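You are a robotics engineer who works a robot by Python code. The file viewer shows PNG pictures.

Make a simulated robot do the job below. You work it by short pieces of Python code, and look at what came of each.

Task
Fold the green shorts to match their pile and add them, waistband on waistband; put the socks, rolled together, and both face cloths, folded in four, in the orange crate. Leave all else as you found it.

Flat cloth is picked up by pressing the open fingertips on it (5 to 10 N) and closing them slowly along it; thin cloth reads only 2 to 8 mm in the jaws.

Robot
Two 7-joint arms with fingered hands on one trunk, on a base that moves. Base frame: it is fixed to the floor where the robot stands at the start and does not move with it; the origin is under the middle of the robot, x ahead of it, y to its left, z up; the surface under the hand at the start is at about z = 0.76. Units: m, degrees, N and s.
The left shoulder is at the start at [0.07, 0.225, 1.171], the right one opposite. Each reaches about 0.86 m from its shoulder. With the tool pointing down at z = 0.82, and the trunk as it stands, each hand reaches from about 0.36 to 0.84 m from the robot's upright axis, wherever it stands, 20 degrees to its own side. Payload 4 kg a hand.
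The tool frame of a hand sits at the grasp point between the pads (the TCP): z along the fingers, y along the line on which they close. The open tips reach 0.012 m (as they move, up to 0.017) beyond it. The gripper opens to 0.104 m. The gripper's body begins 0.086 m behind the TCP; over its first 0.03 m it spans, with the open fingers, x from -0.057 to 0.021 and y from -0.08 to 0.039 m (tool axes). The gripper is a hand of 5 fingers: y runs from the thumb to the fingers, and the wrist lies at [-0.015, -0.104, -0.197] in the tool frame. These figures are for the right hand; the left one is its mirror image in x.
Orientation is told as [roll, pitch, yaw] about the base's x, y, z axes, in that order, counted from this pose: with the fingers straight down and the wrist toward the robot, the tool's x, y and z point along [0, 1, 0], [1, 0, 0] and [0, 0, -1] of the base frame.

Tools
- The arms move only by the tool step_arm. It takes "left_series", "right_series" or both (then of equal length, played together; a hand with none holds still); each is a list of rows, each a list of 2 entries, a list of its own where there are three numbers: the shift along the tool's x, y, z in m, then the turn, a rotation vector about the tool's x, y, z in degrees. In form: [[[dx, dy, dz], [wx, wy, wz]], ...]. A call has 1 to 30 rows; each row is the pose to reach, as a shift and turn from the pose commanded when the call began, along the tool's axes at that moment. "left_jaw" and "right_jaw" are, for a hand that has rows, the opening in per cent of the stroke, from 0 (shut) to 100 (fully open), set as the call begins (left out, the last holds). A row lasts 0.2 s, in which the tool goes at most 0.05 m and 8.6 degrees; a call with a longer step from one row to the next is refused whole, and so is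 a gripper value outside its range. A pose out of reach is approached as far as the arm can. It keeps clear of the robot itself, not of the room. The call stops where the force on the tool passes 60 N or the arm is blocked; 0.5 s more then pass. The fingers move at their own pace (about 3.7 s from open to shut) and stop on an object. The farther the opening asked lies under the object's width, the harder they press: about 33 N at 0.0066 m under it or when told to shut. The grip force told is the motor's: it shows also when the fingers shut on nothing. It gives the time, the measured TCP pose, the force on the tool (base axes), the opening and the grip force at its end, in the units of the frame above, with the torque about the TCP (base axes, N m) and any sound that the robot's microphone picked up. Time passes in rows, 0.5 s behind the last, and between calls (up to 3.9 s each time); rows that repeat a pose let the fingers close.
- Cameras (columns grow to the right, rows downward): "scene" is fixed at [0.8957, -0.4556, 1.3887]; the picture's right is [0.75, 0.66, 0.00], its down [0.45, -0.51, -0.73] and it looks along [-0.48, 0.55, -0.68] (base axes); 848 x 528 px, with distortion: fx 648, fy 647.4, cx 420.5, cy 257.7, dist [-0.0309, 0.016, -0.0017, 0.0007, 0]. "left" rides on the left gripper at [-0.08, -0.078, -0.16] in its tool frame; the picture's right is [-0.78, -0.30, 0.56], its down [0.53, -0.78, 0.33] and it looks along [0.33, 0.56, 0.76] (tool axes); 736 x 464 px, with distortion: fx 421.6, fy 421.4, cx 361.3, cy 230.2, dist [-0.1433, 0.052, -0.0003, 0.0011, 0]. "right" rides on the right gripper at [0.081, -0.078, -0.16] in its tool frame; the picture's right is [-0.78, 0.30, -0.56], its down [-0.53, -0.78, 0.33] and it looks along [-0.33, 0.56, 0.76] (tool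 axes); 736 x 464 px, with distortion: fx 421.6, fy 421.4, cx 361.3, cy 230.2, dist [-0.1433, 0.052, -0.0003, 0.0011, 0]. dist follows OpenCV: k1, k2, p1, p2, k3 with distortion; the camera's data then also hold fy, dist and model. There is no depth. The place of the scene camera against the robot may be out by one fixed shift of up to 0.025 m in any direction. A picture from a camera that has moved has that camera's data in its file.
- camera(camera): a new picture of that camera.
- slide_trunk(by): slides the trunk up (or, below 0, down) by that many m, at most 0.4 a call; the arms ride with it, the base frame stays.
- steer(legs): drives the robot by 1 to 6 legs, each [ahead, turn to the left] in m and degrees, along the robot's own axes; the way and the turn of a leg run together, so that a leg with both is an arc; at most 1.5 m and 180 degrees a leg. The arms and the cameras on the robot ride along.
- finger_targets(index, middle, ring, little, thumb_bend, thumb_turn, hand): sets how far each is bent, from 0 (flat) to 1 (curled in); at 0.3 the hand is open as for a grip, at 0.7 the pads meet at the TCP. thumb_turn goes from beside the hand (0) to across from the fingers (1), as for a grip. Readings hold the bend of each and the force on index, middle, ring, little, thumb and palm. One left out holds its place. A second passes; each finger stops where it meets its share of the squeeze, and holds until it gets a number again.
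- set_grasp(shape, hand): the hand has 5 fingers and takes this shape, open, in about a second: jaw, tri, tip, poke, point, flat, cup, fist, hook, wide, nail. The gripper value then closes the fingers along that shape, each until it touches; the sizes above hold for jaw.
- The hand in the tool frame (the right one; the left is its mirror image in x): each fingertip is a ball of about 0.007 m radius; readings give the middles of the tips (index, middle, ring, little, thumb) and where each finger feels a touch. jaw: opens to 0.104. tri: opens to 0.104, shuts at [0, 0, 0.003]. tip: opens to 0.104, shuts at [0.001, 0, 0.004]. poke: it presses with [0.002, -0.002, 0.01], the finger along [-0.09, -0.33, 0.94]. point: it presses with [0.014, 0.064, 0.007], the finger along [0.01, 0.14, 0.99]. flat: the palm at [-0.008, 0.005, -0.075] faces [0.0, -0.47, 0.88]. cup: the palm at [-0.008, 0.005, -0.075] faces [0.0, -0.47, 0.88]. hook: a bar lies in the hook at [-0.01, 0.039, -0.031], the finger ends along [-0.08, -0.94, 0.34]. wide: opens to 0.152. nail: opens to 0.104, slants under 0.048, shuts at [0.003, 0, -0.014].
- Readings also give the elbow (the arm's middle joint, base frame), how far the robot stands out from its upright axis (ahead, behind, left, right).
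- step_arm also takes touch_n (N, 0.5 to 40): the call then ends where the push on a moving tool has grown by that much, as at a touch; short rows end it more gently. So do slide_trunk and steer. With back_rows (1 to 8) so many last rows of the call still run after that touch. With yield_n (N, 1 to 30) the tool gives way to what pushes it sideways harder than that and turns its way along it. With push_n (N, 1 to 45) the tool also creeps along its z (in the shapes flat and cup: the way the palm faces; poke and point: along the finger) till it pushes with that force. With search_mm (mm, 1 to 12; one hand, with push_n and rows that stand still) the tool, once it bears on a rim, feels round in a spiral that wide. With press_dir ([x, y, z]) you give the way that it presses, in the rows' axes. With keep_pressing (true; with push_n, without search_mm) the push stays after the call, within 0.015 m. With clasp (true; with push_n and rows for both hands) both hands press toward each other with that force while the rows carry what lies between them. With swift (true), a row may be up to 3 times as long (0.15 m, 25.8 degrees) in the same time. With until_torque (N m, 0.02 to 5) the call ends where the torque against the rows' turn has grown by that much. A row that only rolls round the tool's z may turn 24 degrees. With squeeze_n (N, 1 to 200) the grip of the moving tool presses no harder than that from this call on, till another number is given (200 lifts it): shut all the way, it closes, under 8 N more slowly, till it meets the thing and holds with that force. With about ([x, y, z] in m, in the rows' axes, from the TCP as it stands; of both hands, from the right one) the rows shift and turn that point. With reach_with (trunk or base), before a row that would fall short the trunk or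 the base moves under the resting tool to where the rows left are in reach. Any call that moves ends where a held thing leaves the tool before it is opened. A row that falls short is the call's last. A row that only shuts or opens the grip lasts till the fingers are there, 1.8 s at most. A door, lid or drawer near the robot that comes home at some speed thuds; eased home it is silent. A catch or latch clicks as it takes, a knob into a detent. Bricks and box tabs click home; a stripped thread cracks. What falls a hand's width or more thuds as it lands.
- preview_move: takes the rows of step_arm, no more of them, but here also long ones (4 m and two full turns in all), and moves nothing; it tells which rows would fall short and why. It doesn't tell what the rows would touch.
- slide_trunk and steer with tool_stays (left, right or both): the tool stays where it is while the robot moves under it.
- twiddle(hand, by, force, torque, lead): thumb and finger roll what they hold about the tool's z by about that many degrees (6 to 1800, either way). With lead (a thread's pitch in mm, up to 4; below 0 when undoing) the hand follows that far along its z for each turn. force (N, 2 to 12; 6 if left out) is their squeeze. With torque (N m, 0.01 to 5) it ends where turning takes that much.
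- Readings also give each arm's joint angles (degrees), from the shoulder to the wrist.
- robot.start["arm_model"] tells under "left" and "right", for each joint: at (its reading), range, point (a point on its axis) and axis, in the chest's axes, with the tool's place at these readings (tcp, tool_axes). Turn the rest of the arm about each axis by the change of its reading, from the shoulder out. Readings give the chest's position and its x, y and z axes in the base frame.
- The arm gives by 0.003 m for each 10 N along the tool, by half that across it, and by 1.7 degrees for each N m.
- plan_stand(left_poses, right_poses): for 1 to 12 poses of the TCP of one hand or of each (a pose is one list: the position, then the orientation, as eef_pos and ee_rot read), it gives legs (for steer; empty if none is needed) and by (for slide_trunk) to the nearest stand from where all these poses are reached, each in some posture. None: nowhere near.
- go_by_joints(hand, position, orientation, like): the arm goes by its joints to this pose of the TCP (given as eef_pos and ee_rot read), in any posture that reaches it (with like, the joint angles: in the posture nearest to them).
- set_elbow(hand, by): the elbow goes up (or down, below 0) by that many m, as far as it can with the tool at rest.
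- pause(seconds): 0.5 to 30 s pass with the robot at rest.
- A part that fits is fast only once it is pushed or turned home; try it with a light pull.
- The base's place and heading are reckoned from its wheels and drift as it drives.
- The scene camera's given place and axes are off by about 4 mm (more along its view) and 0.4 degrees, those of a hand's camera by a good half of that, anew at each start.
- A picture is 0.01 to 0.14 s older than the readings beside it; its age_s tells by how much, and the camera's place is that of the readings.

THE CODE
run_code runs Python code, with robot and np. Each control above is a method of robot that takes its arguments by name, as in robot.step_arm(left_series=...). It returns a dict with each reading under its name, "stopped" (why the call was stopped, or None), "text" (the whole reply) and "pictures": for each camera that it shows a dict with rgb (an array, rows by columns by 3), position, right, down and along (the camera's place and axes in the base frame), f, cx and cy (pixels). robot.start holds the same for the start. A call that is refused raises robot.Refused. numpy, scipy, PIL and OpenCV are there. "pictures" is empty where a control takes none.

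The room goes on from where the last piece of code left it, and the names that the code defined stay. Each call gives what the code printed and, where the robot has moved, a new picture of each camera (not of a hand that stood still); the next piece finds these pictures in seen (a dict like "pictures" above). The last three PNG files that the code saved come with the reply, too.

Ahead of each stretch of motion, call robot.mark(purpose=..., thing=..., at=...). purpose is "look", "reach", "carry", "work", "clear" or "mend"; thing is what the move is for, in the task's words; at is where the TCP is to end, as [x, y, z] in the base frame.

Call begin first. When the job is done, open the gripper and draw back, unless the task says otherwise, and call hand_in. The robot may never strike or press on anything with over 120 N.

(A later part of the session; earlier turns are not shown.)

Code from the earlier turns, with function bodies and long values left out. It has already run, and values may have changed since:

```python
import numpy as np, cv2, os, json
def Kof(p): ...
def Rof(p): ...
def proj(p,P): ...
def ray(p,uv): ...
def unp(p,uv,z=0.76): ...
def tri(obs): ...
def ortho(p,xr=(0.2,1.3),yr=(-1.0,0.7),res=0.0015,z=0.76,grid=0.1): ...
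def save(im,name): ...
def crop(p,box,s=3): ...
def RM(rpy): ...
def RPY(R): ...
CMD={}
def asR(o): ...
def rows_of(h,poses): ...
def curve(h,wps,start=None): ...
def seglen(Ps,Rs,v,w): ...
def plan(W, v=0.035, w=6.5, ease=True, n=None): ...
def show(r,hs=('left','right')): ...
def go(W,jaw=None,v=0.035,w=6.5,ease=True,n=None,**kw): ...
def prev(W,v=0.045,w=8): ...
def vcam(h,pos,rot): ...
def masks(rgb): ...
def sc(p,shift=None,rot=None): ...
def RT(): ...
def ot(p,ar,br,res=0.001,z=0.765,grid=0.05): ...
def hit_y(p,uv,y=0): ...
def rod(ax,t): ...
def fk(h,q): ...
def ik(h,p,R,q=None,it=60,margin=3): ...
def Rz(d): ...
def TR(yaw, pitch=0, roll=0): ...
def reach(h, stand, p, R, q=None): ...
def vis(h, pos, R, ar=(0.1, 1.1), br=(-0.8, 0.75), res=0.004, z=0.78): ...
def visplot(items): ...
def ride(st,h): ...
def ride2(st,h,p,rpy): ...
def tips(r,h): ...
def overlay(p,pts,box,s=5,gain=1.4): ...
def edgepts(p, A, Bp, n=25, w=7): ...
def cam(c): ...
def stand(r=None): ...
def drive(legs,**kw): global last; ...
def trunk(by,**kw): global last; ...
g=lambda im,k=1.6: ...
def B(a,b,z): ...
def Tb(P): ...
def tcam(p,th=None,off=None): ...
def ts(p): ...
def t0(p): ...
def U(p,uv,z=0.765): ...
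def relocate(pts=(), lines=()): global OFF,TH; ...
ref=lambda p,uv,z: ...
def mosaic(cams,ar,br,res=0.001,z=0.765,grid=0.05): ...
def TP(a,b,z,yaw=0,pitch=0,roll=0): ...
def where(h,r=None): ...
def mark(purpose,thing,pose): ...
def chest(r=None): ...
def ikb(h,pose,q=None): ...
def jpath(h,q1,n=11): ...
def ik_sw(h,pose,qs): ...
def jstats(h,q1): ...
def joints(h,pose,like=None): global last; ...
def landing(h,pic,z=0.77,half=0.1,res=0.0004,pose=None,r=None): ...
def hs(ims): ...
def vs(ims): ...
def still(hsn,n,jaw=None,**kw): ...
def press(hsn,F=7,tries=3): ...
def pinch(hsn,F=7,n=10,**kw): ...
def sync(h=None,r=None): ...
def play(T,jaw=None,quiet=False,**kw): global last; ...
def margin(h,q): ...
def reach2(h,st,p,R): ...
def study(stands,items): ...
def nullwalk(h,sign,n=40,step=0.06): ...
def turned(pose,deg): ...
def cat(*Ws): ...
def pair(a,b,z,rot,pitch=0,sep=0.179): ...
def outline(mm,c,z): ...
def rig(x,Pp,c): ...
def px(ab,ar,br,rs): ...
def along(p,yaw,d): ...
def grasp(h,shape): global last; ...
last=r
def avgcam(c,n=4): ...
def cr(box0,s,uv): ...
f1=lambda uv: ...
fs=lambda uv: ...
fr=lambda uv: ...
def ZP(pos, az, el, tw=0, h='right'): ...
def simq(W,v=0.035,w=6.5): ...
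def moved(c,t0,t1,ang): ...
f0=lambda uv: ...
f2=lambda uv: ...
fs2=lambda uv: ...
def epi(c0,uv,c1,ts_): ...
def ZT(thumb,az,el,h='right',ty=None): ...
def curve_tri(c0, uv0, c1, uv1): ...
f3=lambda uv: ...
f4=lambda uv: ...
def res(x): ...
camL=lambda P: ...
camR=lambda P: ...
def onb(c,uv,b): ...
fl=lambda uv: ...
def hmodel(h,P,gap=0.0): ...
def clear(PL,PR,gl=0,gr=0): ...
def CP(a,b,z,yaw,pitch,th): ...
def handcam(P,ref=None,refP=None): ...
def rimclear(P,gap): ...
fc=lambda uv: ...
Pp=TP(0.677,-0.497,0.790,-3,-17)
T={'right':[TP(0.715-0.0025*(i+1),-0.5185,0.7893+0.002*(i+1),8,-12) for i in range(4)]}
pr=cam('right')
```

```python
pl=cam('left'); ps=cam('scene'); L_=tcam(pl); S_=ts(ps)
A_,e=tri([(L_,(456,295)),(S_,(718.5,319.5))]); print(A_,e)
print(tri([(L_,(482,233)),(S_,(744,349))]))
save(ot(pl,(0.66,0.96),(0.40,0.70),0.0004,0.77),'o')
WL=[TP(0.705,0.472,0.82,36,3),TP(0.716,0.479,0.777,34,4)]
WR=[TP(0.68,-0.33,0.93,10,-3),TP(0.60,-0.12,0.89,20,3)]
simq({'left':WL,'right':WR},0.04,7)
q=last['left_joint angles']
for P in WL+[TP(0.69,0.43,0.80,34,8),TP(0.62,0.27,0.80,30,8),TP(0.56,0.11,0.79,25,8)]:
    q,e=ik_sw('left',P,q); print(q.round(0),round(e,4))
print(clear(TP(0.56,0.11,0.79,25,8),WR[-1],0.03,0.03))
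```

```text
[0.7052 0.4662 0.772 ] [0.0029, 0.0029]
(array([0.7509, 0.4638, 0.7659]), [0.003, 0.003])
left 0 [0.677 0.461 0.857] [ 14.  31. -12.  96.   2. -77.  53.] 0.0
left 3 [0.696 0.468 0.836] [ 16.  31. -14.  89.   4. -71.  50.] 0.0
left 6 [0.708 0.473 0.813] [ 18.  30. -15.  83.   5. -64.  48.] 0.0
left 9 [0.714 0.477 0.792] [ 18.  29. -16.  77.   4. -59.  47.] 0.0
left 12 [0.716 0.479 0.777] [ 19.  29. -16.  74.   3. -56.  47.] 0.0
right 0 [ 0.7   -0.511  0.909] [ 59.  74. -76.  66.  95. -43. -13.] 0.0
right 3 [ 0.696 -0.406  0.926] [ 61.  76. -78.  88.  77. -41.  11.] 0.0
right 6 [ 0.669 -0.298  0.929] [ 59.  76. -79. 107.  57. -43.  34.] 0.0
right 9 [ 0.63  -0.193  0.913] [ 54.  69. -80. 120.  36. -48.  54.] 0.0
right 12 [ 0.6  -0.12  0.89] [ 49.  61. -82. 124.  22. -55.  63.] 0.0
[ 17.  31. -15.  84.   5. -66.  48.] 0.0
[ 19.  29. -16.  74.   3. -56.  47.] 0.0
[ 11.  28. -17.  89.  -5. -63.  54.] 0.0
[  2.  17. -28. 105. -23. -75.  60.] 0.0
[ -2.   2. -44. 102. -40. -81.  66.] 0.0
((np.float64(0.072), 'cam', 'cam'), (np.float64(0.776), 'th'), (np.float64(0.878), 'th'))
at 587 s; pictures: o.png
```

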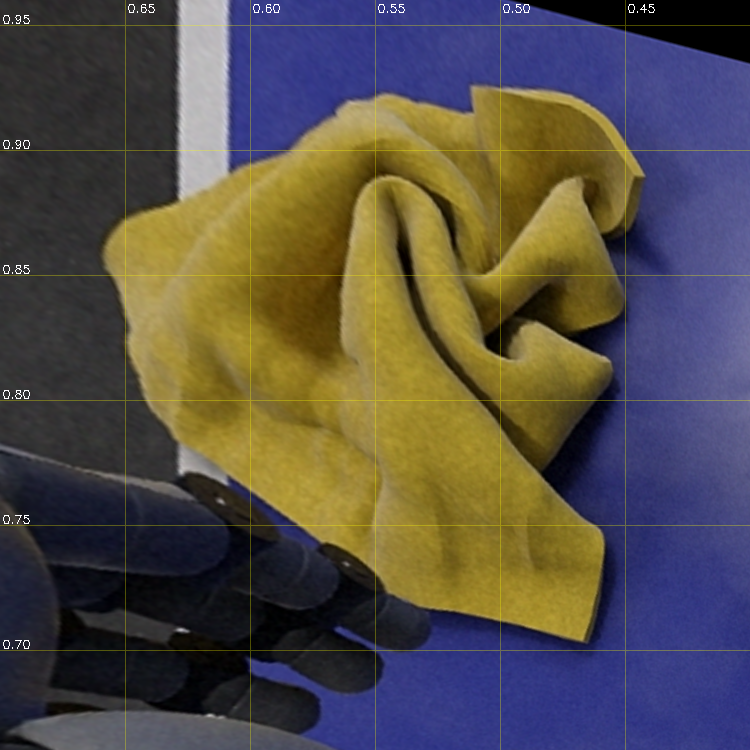

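```python
WL=[TP(0.705,0.468,0.82,37,3),TP(0.715,0.474,0.777,36,4)]
WR=[TP(0.68,-0.33,0.93,10,-3),TP(0.60,-0.14,0.89,20,3)]
mark('reach','yellow face cloth',WL[-1])
r=go({'left':WL,'right':WR},jaw={'right':33},v=0.04,w=7)
press(['left'],6)
pl=cam('left'); save(g(crop(pl,(290,170,510,420),4),1.4),'l')
```

```text
left [0.7155 0.474  0.7763] [ 0.3 -4.  36.5] F [0.0, 0.3, 0.9] gap 0.0332 q [18.5, 27.3, -15.8, 74.8, 0.2, -58.1, 49.6]
right [ 0.6017 -0.1393  0.891 ] [ 0.2 -2.9 19.7] F [-0.2, -2.0, 2.2] gap 0.0346 q [48.3, 63.7, -80.8, 123.8, 23.5, -52.0, 61.3]
t 590.1 stopped None
press [6.3] [0.7737]
at 591 s; pictures: scene, right, left, l.png
```

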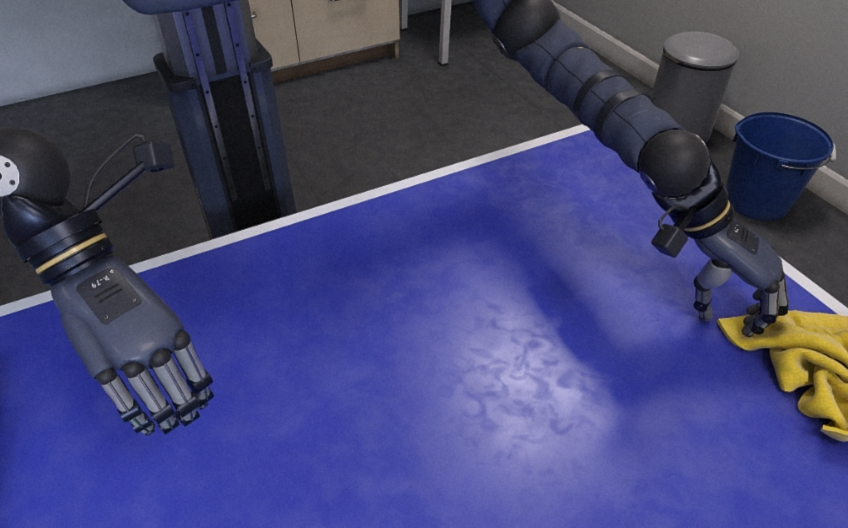

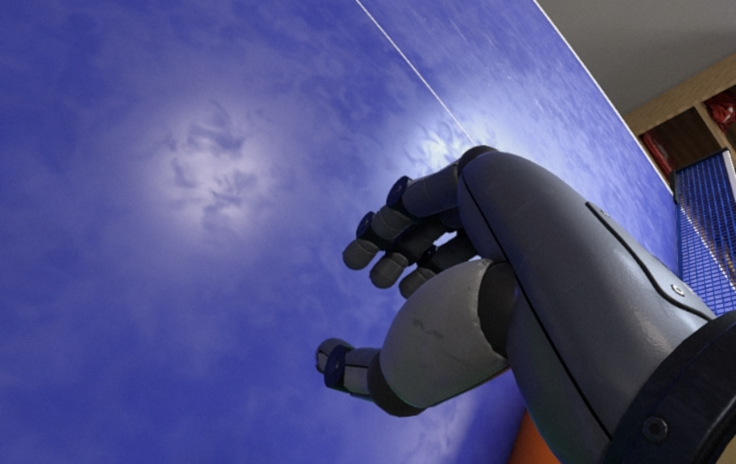

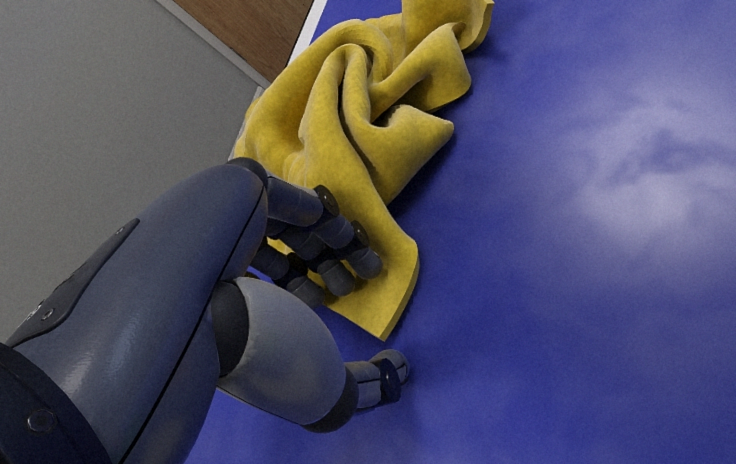

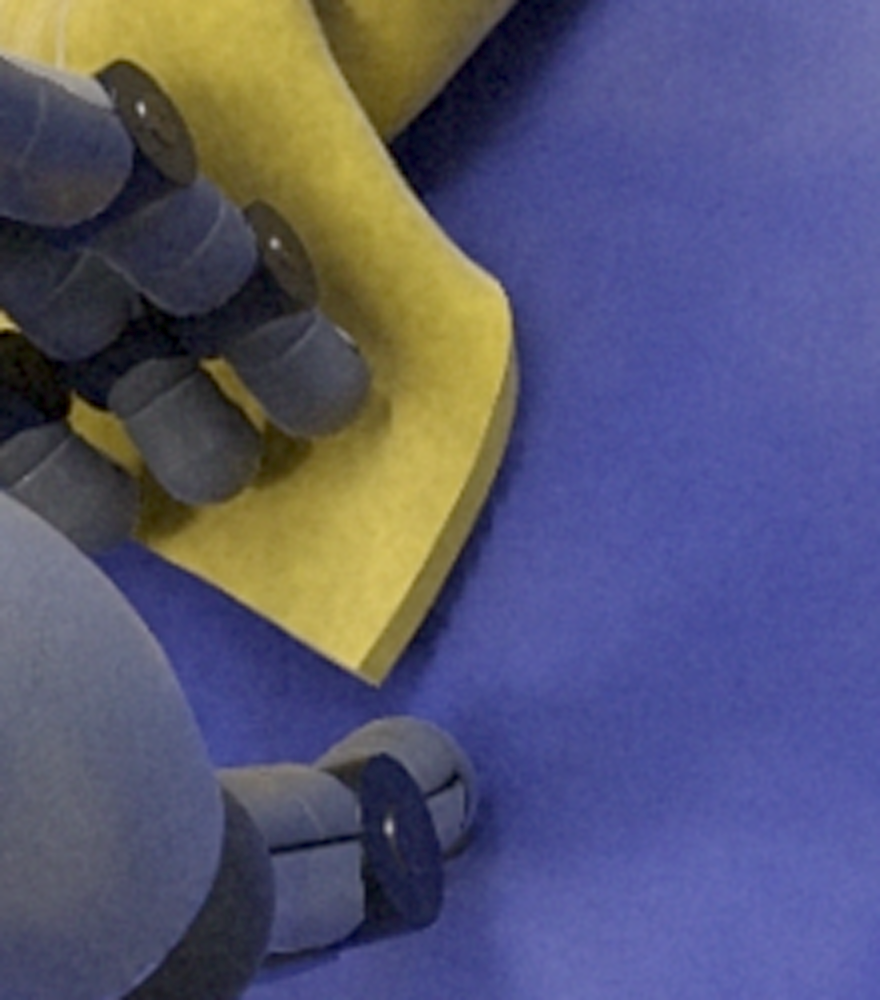

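```python
W=[TP(0.695,0.445,0.80,36,6),TP(0.62,0.29,0.815,36,8),TP(0.555,0.125,0.795,30,8)]
mark('work','yellow face cloth',W[-1])
pinch(['left'],6,8)
print(clear(W[-1],CMD['right'],0.03,0.03))
r=go({'left':W},v=0.028)
pl=cam('left'); ps=cam('scene')
save(ortho(ts(ps),(0.42,0.88),(0.04,0.58),0.0006,0.77,0.05),'o')
```

```text
left [0.7163 0.4746 0.7732] [ 0.1 -4.4 36.5] F [0.7, 1.4, 6.3] gap 0.0 q [18.6, 27.1, -15.8, 73.9, -0.3, -57.0, 49.8]
t 595.0 stopped None
left (array([0.7163, 0.4746, 0.7732]), array([ 0.1, -4.4, 36.5])) [[-0.0076, 0.0029, 0.0038], [0.0095, -0.008, -0.0009], [0.028, -0.0012, 0.0002], [0.0432, 0.0022, -0.0123], [0.0014, 0.0087, -0.0009]]
((np.float64(0.088), 'cam', 'cam'), (np.float64(0.781), 'th'), (np.float64(0.879), 'th'))
left [0.5523 0.126  0.7969] [ 0.1 -7.7 29.6] F [0.6, 1.8, -0.1] gap 0.0 q [2.2, 7.2, -49.1, 104.6, -36.9, -88.8, 73.5]
t 599.3 stopped None
at 599 s; pictures: scene, left, o.png
```

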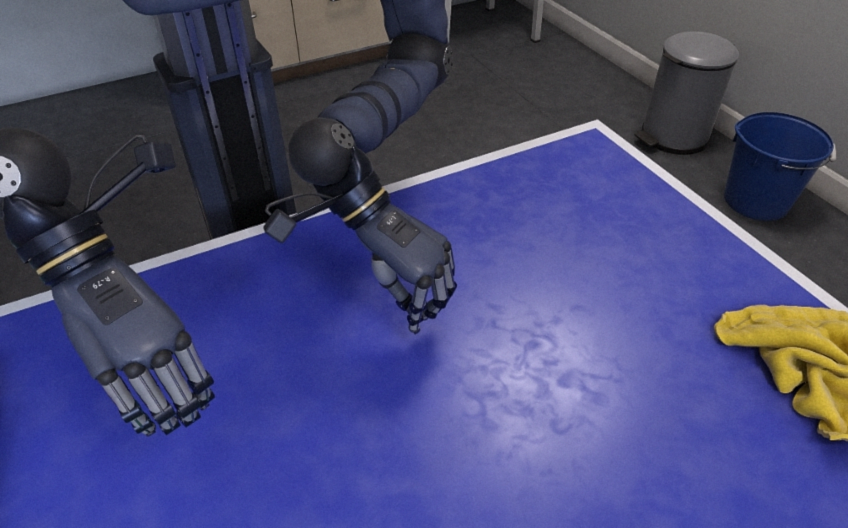

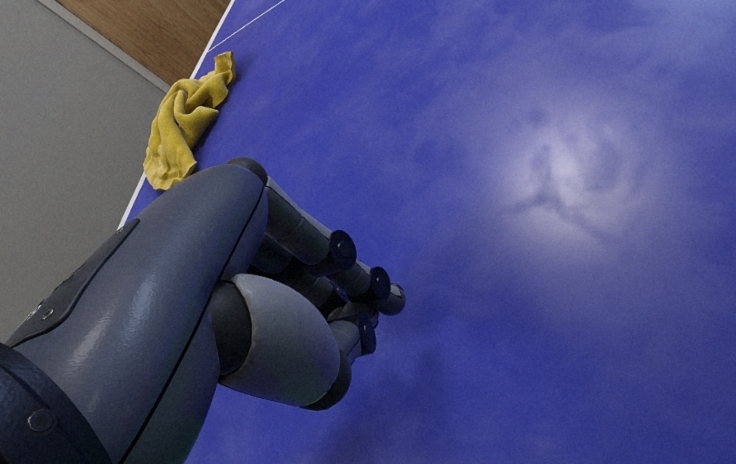

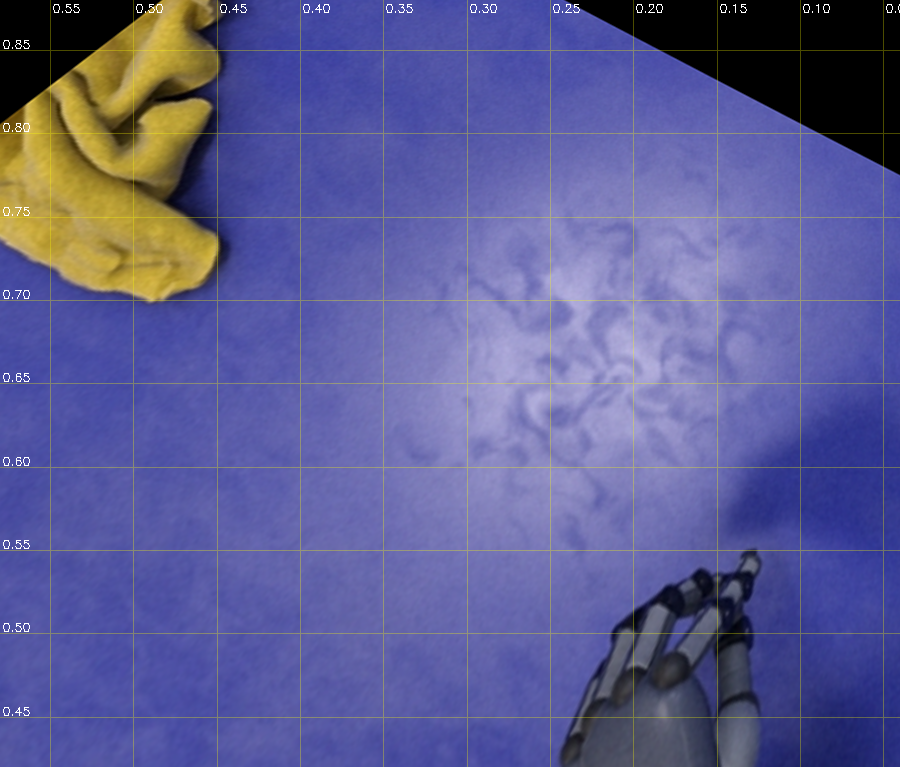

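```python
def holds(h):
    f=last[h+'_fingertips']; ok=f[4][1]<-0.001 and min(f[0][1],f[1][1])>-0.003; print(h,'holds' if ok else 'EMPTY',f); return ok
P=TP(0.690,0.462,0.835,36,3)
mark('mend','yellow face cloth',TP(0.72,0.48,0.775))
r=go({'left':[TP(0.62,0.29,0.835,33,5),P]},jaw={'left':45},v=0.04)
pl=cam('left'); ps=cam('scene')
save(g(crop(pl,(300,130,540,340),4),1.3),'l'); save(crop(ps,(700,290,848,400),6),'s')
```

```text
left [0.6899 0.4625 0.8344] [ 0.1 -2.8 36.2] F [-0.9, 0.6, -0.7] gap 0.0448 q [15.8, 33.9, -16.7, 90.4, 6.3, -70.0, 51.3]
t 602.2 stopped None
at 602 s; pictures: scene, left, l.png, s.png
```

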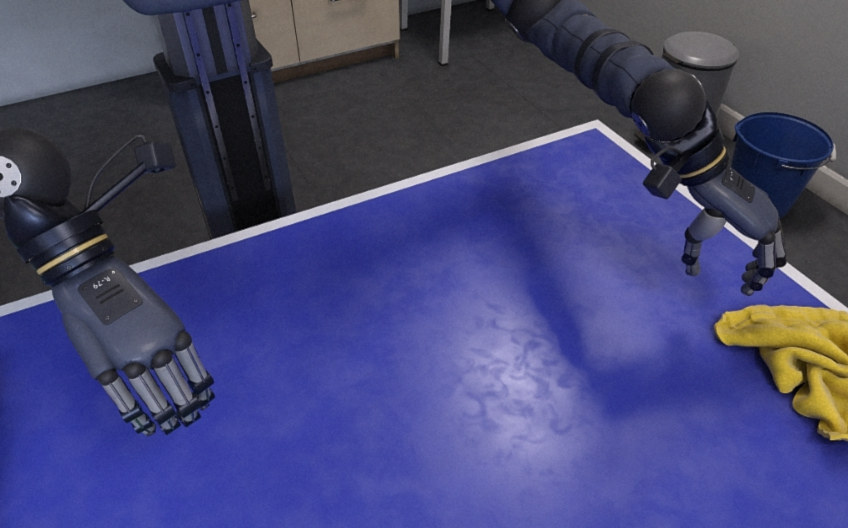

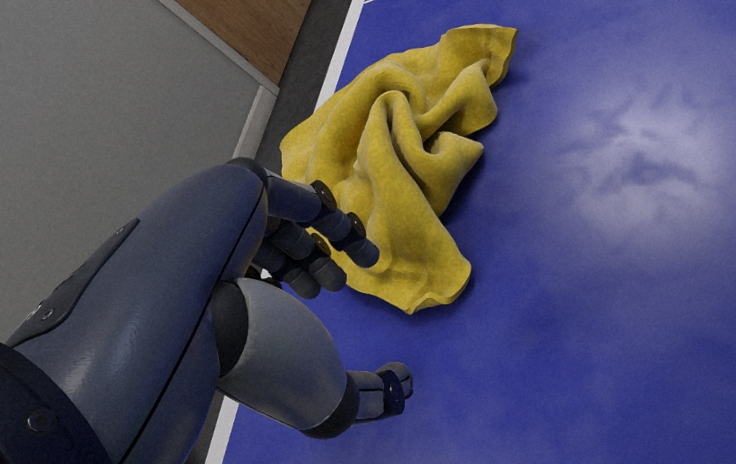

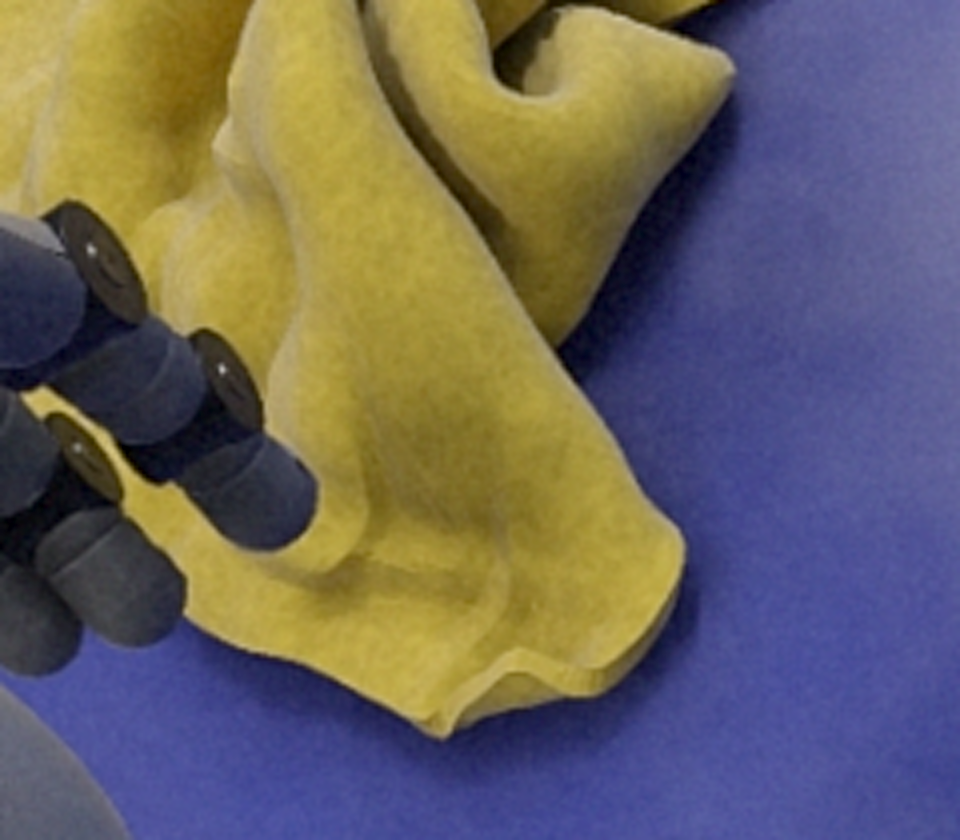

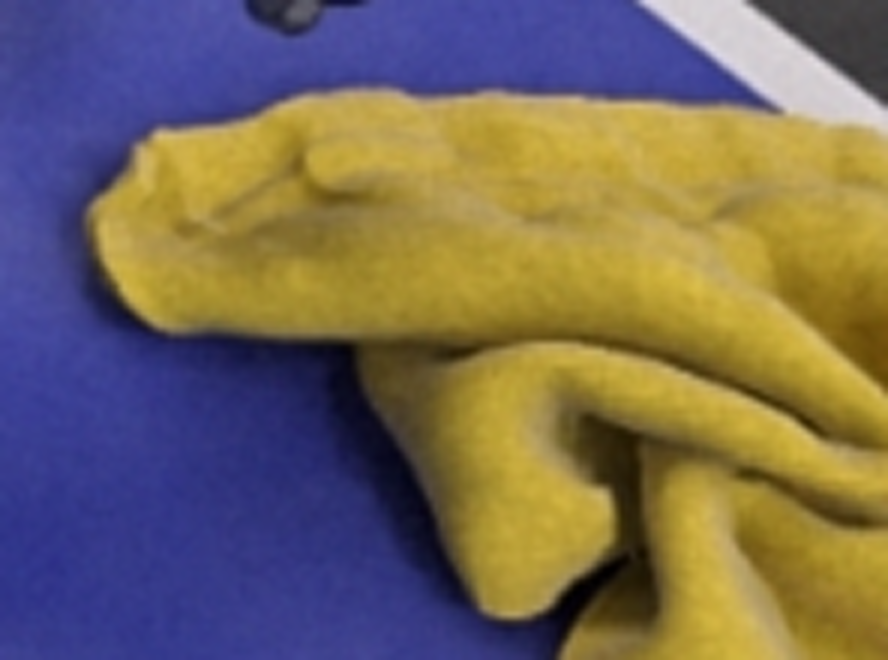

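```python
L_=tcam(pl); S_=ts(ps); print(last['left_fingertips'],last['left_bend'])
fl=lambda uv: cr((300,130),4,uv); fs=lambda uv: cr((700,290),6,uv)
print(tri([(L_,fl((443,737))),(S_,fs((160,130)))]),tri([(L_,fl((515,650))),(S_,fs((140,150)))]),tri([(L_,fl((600,692))),(S_,fs((88,215)))]))
save(landing('left',pl,0.768,0.06,0.0002,pose=TP(0.716,0.480,0.775,36,4)),'o')
```

```text
[[-0.0074, 0.0305, 0.0043], [0.014, 0.0306, 0.0056], [0.0278, 0.0311, 0.0005], [0.043, 0.0327, -0.0119], [0.0009, -0.031, 0.003]] [0.51, 0.52, 0.52, 0.52, 0.52, 1.0]
(array([0.7007, 0.4817, 0.7737]), [0.004, 0.004]) (array([0.7108, 0.462 , 0.7892]), [0.0019, 0.0019]) (array([0.7098, 0.4567, 0.7711]), [0.0016, 0.0016])
at 602 s; pictures: o.png
```

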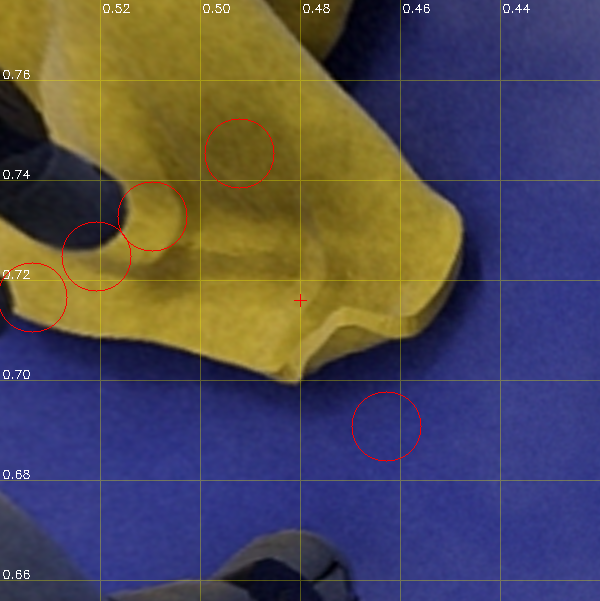

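```python
r=go({'left':[TP(0.714,0.477,0.80,30,3),TP(0.719,0.479,0.777,28,3)]},v=0.02)
press(['left'],7)
r=still(['left'],10,jaw={'left':0},push_n=7)
if holds('left'):
    mark('work','yellow face cloth',TP(0.555,0.125,0.795))
    r=go({'left':[TP(0.70,0.455,0.80,30,6),TP(0.675,0.41,0.808,32,8)]},v=0.025); holds('left')
```

```text
left [0.7193 0.4785 0.7773] [-0.2 -3.3 27.8] F [0.0, 1.9, 1.7] gap 0.0448 q [19.9, 33.0, -20.9, 73.5, 10.9, -52.1, 43.0]
t 603.9 stopped None
press [6.2] [0.7743]
left [0.7203 0.479  0.774 ] [-0.2 -3.6 27.8] F [-0.2, 1.6, 8.6] gap 0.0 q [20.0, 32.7, -20.9, 72.5, 10.6, -51.1, 43.0]
t 609.6 stopped None
left holds [[-0.0058, 0.0034, 0.0037], [0.0113, 0.0048, 0.0046], [0.027, -0.0001, 0.0001], [0.0431, 0.0025, -0.0124], [0.0012, -0.007, 0.0033]]
left [0.6744 0.4092 0.8086] [ 0.1 -7.6 32. ] F [1.2, 1.3, -1.8] gap 0.0 q [9.4, 29.6, -19.7, 95.1, -4.7, -65.6, 55.7]
t 611.3 stopped None
left holds [[-0.0058, 0.0034, 0.0037], [0.0113, 0.0048, 0.0046], [0.027, -0.0001, 0.0001], [0.0431, 0.0025, -0.0124], [0.0006, -0.0062, 0.0031]]
at 611 s; pictures: scene, left
```

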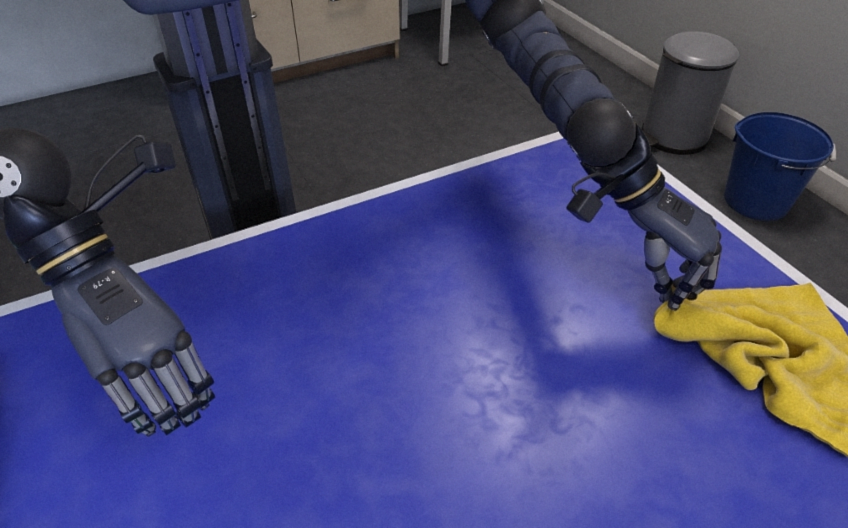

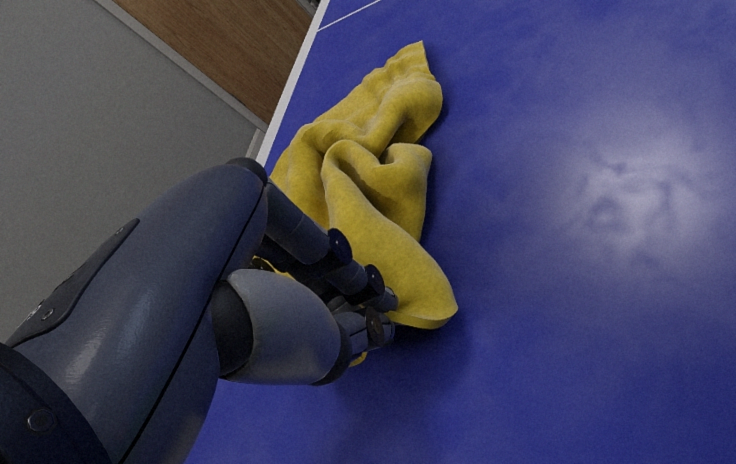

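```python
ps=cam('scene'); print(unp(ts(ps),(812,284),0.767))
r=go({'left':[TP(0.63,0.28,0.808,32,8),TP(0.575,0.115,0.790,25,6)]},v=0.028)
pl=cam('left'); ps=cam('scene')
save(ortho(ts(ps),(0.46,0.88),(0.04,0.52),0.0006,0.77,0.05),'o')
```

```text
[[0.7156 0.6299 0.767 ]]
left [0.5752 0.1152 0.7898] [ 0.3 -6.  25. ] F [2.0, 2.6, -0.8] gap 0.0 q [7.5, 8.1, -50.6, 100.9, -30.1, -86.5, 72.1]
t 614.4 stopped None
at 614 s; pictures: scene, left, o.png
```

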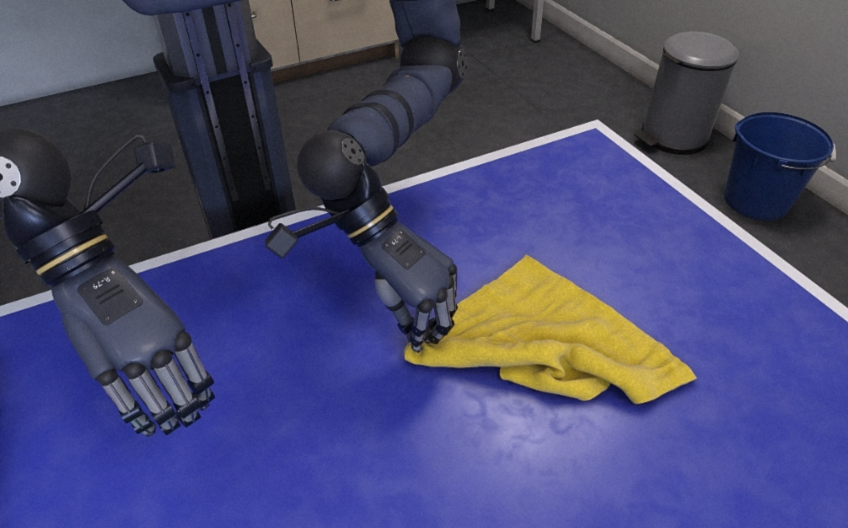

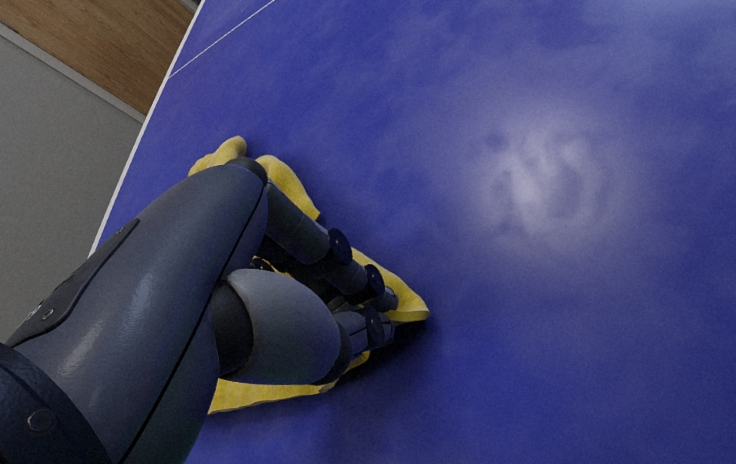

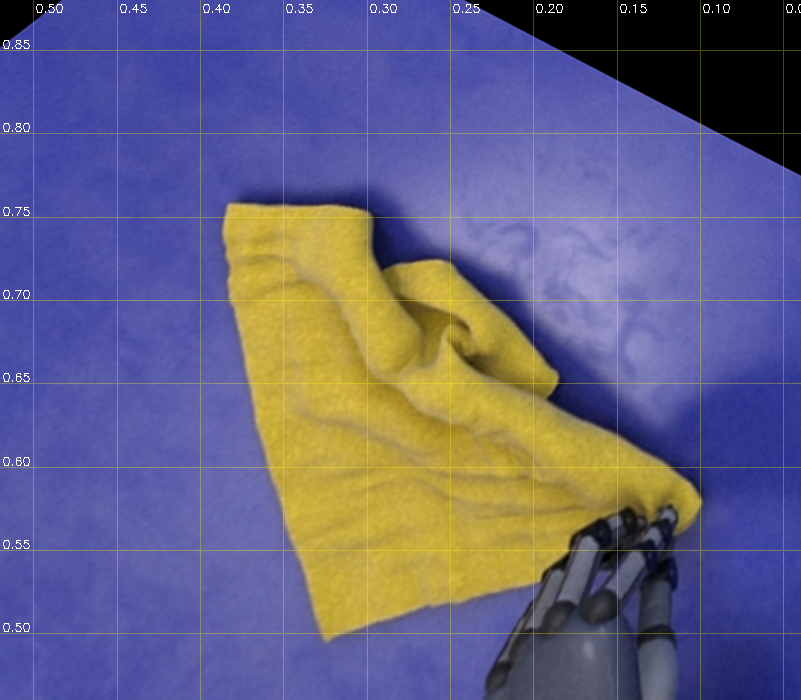

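```python
mark('reach','yellow face cloth',TP(0.515,0.312,0.775))
T={'left':[TP(0.575-0.003*(i+1),0.115-0.002*(i+1),0.790-0.001*(i+1),25,6) for i in range(4)]}
r=play(T,jaw={'left':36})
WL=[TP(0.555,0.11,0.83,22,5),TP(0.505,0.305,0.835,-5,3)]
WR=[TP(0.595,-0.13,0.885,20,3),TP(0.56,0.055,0.84,28,3)]
T=plan({'left':WL,'right':WR},0.035,7); print([clear(a_,b_,0.035,0.035)[0][0] for a_,b_ in zip(T['left'],T['right'])])
r=play(T)
pl=cam('left'); pr=cam('right'); ps=cam('scene')
save(mosaic([('left',pl),('right',pr)],(0.45,0.68),(0.03,0.40),0.0004,0.768,0.02),'m'); save(g(crop(pr,(150,100,450,380),3.3),1.3),'r')
```

```text
left [0.5631 0.1075 0.7863] [-0.4 -5.8 25. ] F [1.8, 0.1, 0.5] gap 0.0386 q [5.9, 7.9, -51.5, 101.4, -31.4, -86.3, 73.4]
t 615.7 stopped None
[np.float64(0.074), np.float64(0.052), np.float64(0.045), np.float64(0.045), np.float64(0.048), np.float64(0.055), np.float64(0.064), np.float64(0.077), np.float64(0.088), np.float64(0.094)]
left [0.5049 0.3049 0.8358] [ 0.2 -3.4 -5.2] F [0.0, 1.1, -0.1] gap 0.0386 q [-7.0, 58.7, -35.9, 128.4, 5.5, -54.7, 56.0]
right [0.559  0.0545 0.8392] [-0.1 -2.9 27.9] F [1.0, -2.3, 1.0] gap 0.0346 q [42.9, 31.0, -85.7, 114.6, 9.3, -68.4, 65.3]
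t 618.3 stopped None
at 618 s; pictures: scene, right, left, m.png, r.png
```

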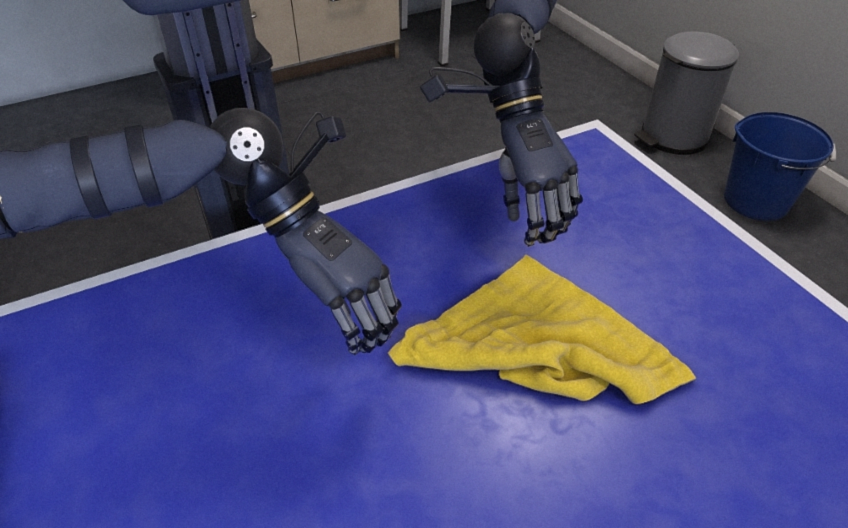

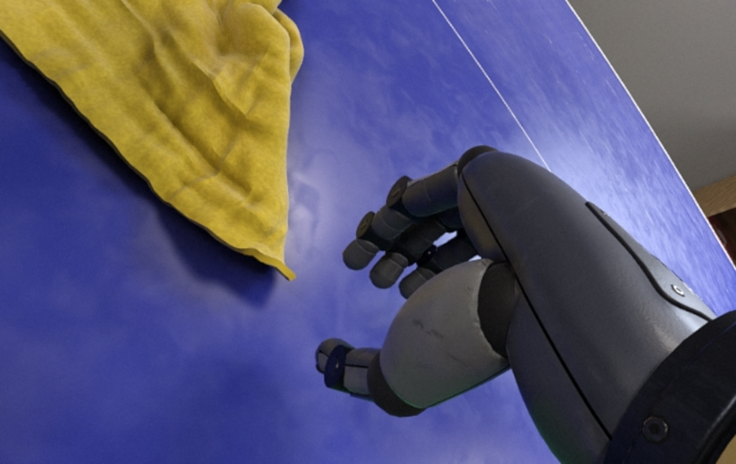

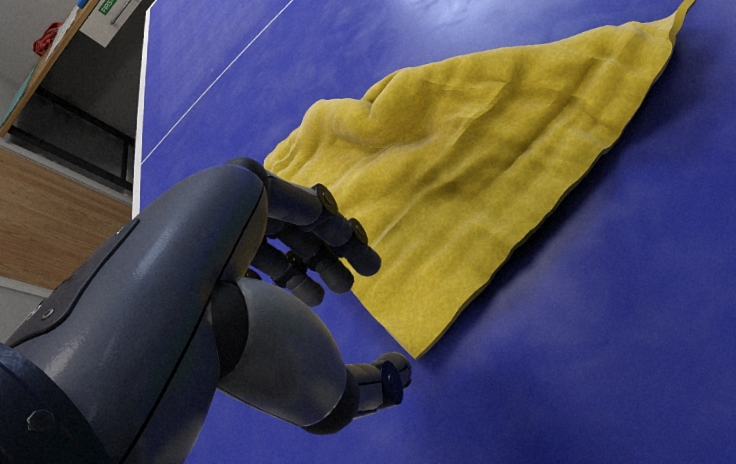

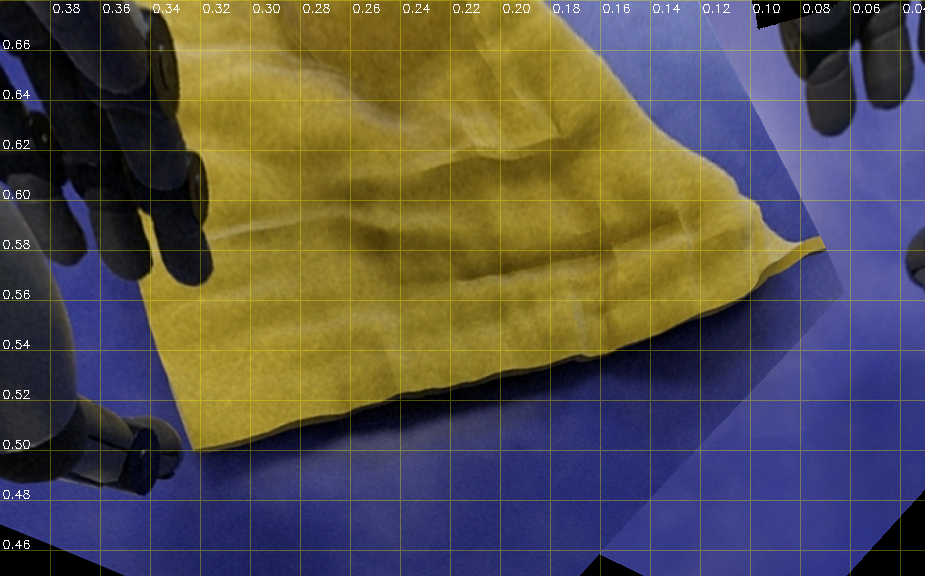

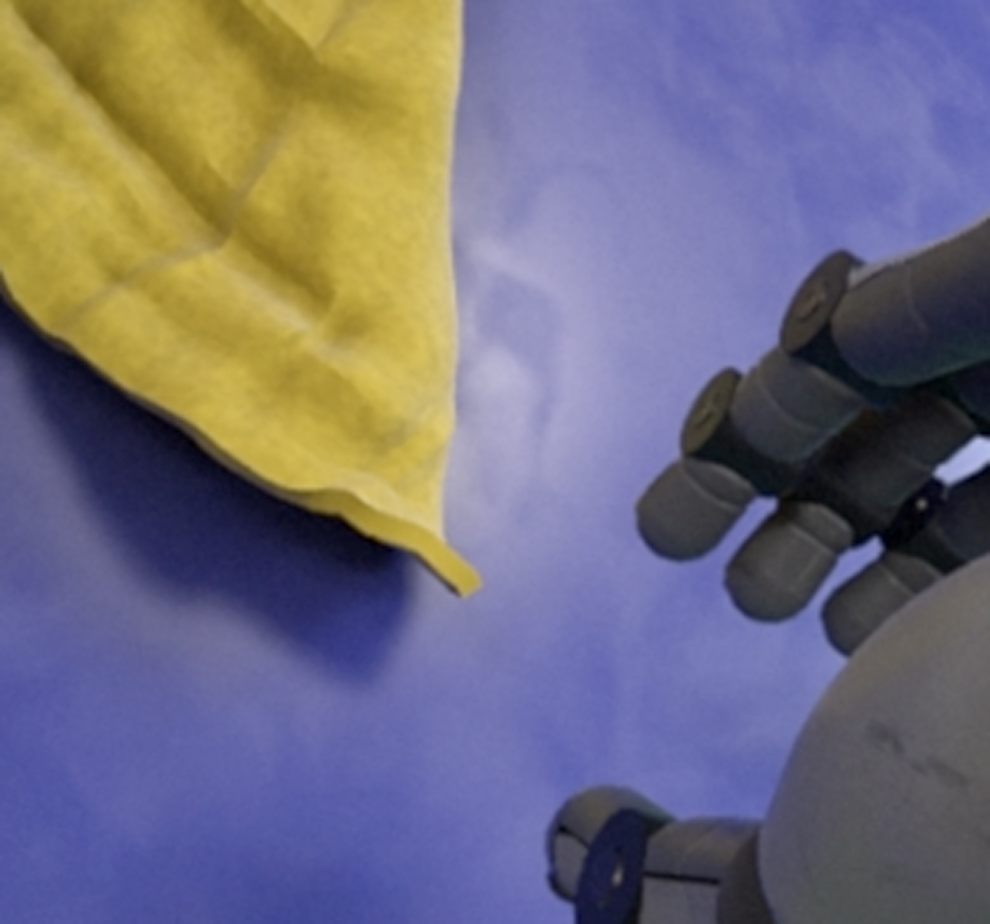

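```python
L_=tcam(pl); S_=ts(ps); R_=tcam(pr)
fr=lambda uv: cr((150,100),3.3,uv)
print('A tip',tri([(R_,fr((472,588))),(S_,(389,353))]))
print('A base',tri([(R_,fr((290,495))),(L_,(670,55))]))
print('B',tri([(L_,(417,358)),(S_,(527,255))]))
PL1=TP(0.5165,0.3085,0.777,-12,3); PR1=TP(0.571,0.112,0.778,28,3)
print(clear(PL1,PR1,0.038,0.035))
a_=landing('left',pl,0.768,0.05,0.0002,pose=PL1); b_=landing('right',pr,0.770,0.05,0.0002,pose=PR1)
save(np.hstack([a_,b_]),'o'); save(crop(ps,(370,300,470,380),9),'s')
```

```text
A tip (array([0.5743, 0.0815, 0.7856]), [0.0005, 0.0005])
A base (array([0.5551, 0.1109, 0.7806]), [0.0023, 0.0023])
B (array([0.499 , 0.3223, 0.7715]), [0.0023, 0.0023])
((np.float64(0.056), 'cam', 'cam'), (np.float64(0.765), 'th'), (np.float64(0.766), 'th'))
at 618 s; pictures: o.png, s.png
```

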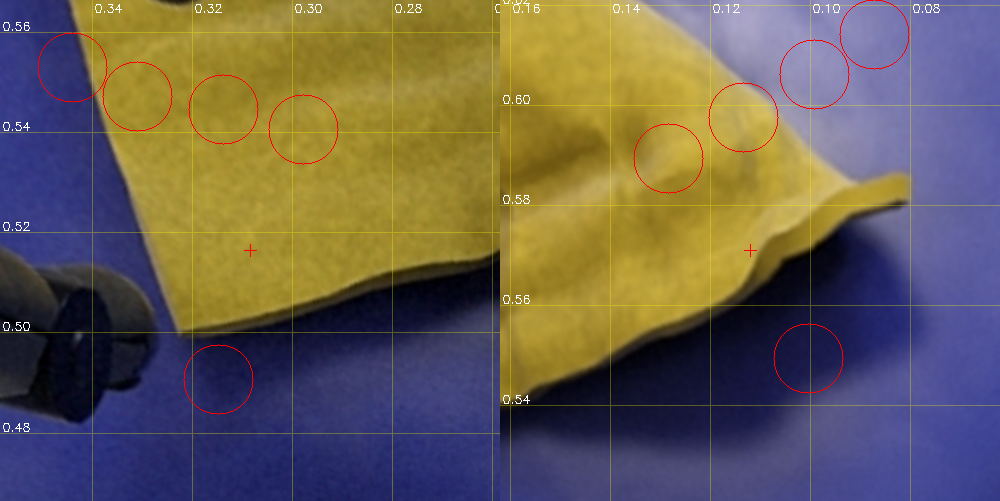

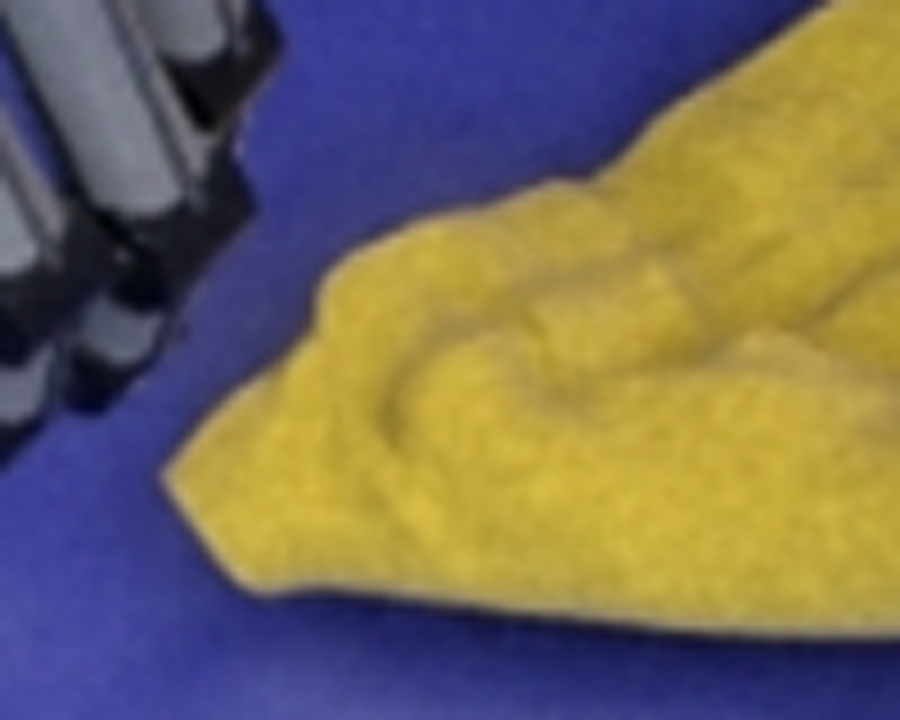

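```python
PL1=TP(0.5165,0.3075,0.777,-12,3); PR1=TP(0.571,0.102,0.781,28,3)
r=go({'left':[TP(0.514,0.3075,0.80,-11,3),PL1],'right':[TP(0.569,0.098,0.812,28,3),PR1]},v=0.02)
pr=cam('right'); save(g(crop(pr,(220,200,460,420),4),1.3),'r')
press(['left'],7)
pl=cam('left'); save(g(crop(pl,(290,200,530,420),4),1.3),'l')
```

```text
left [0.5161 0.3077 0.7763] [  0.   -2.5 -11.8] F [1.6, 1.8, 0.0] gap 0.0386 q [-4.0, 55.4, -40.5, 115.9, 7.5, -42.6, 48.1]
right [0.5714 0.1022 0.7812] [ 0.2 -3.2 28.3] F [1.1, -3.6, 1.4] gap 0.0346 q [40.0, 21.3, -87.5, 99.1, 4.7, -61.6, 66.5]
t 620.2 stopped None
press [7.3] [0.7736]
at 622 s; pictures: scene, right, left, r.png, l.png
```

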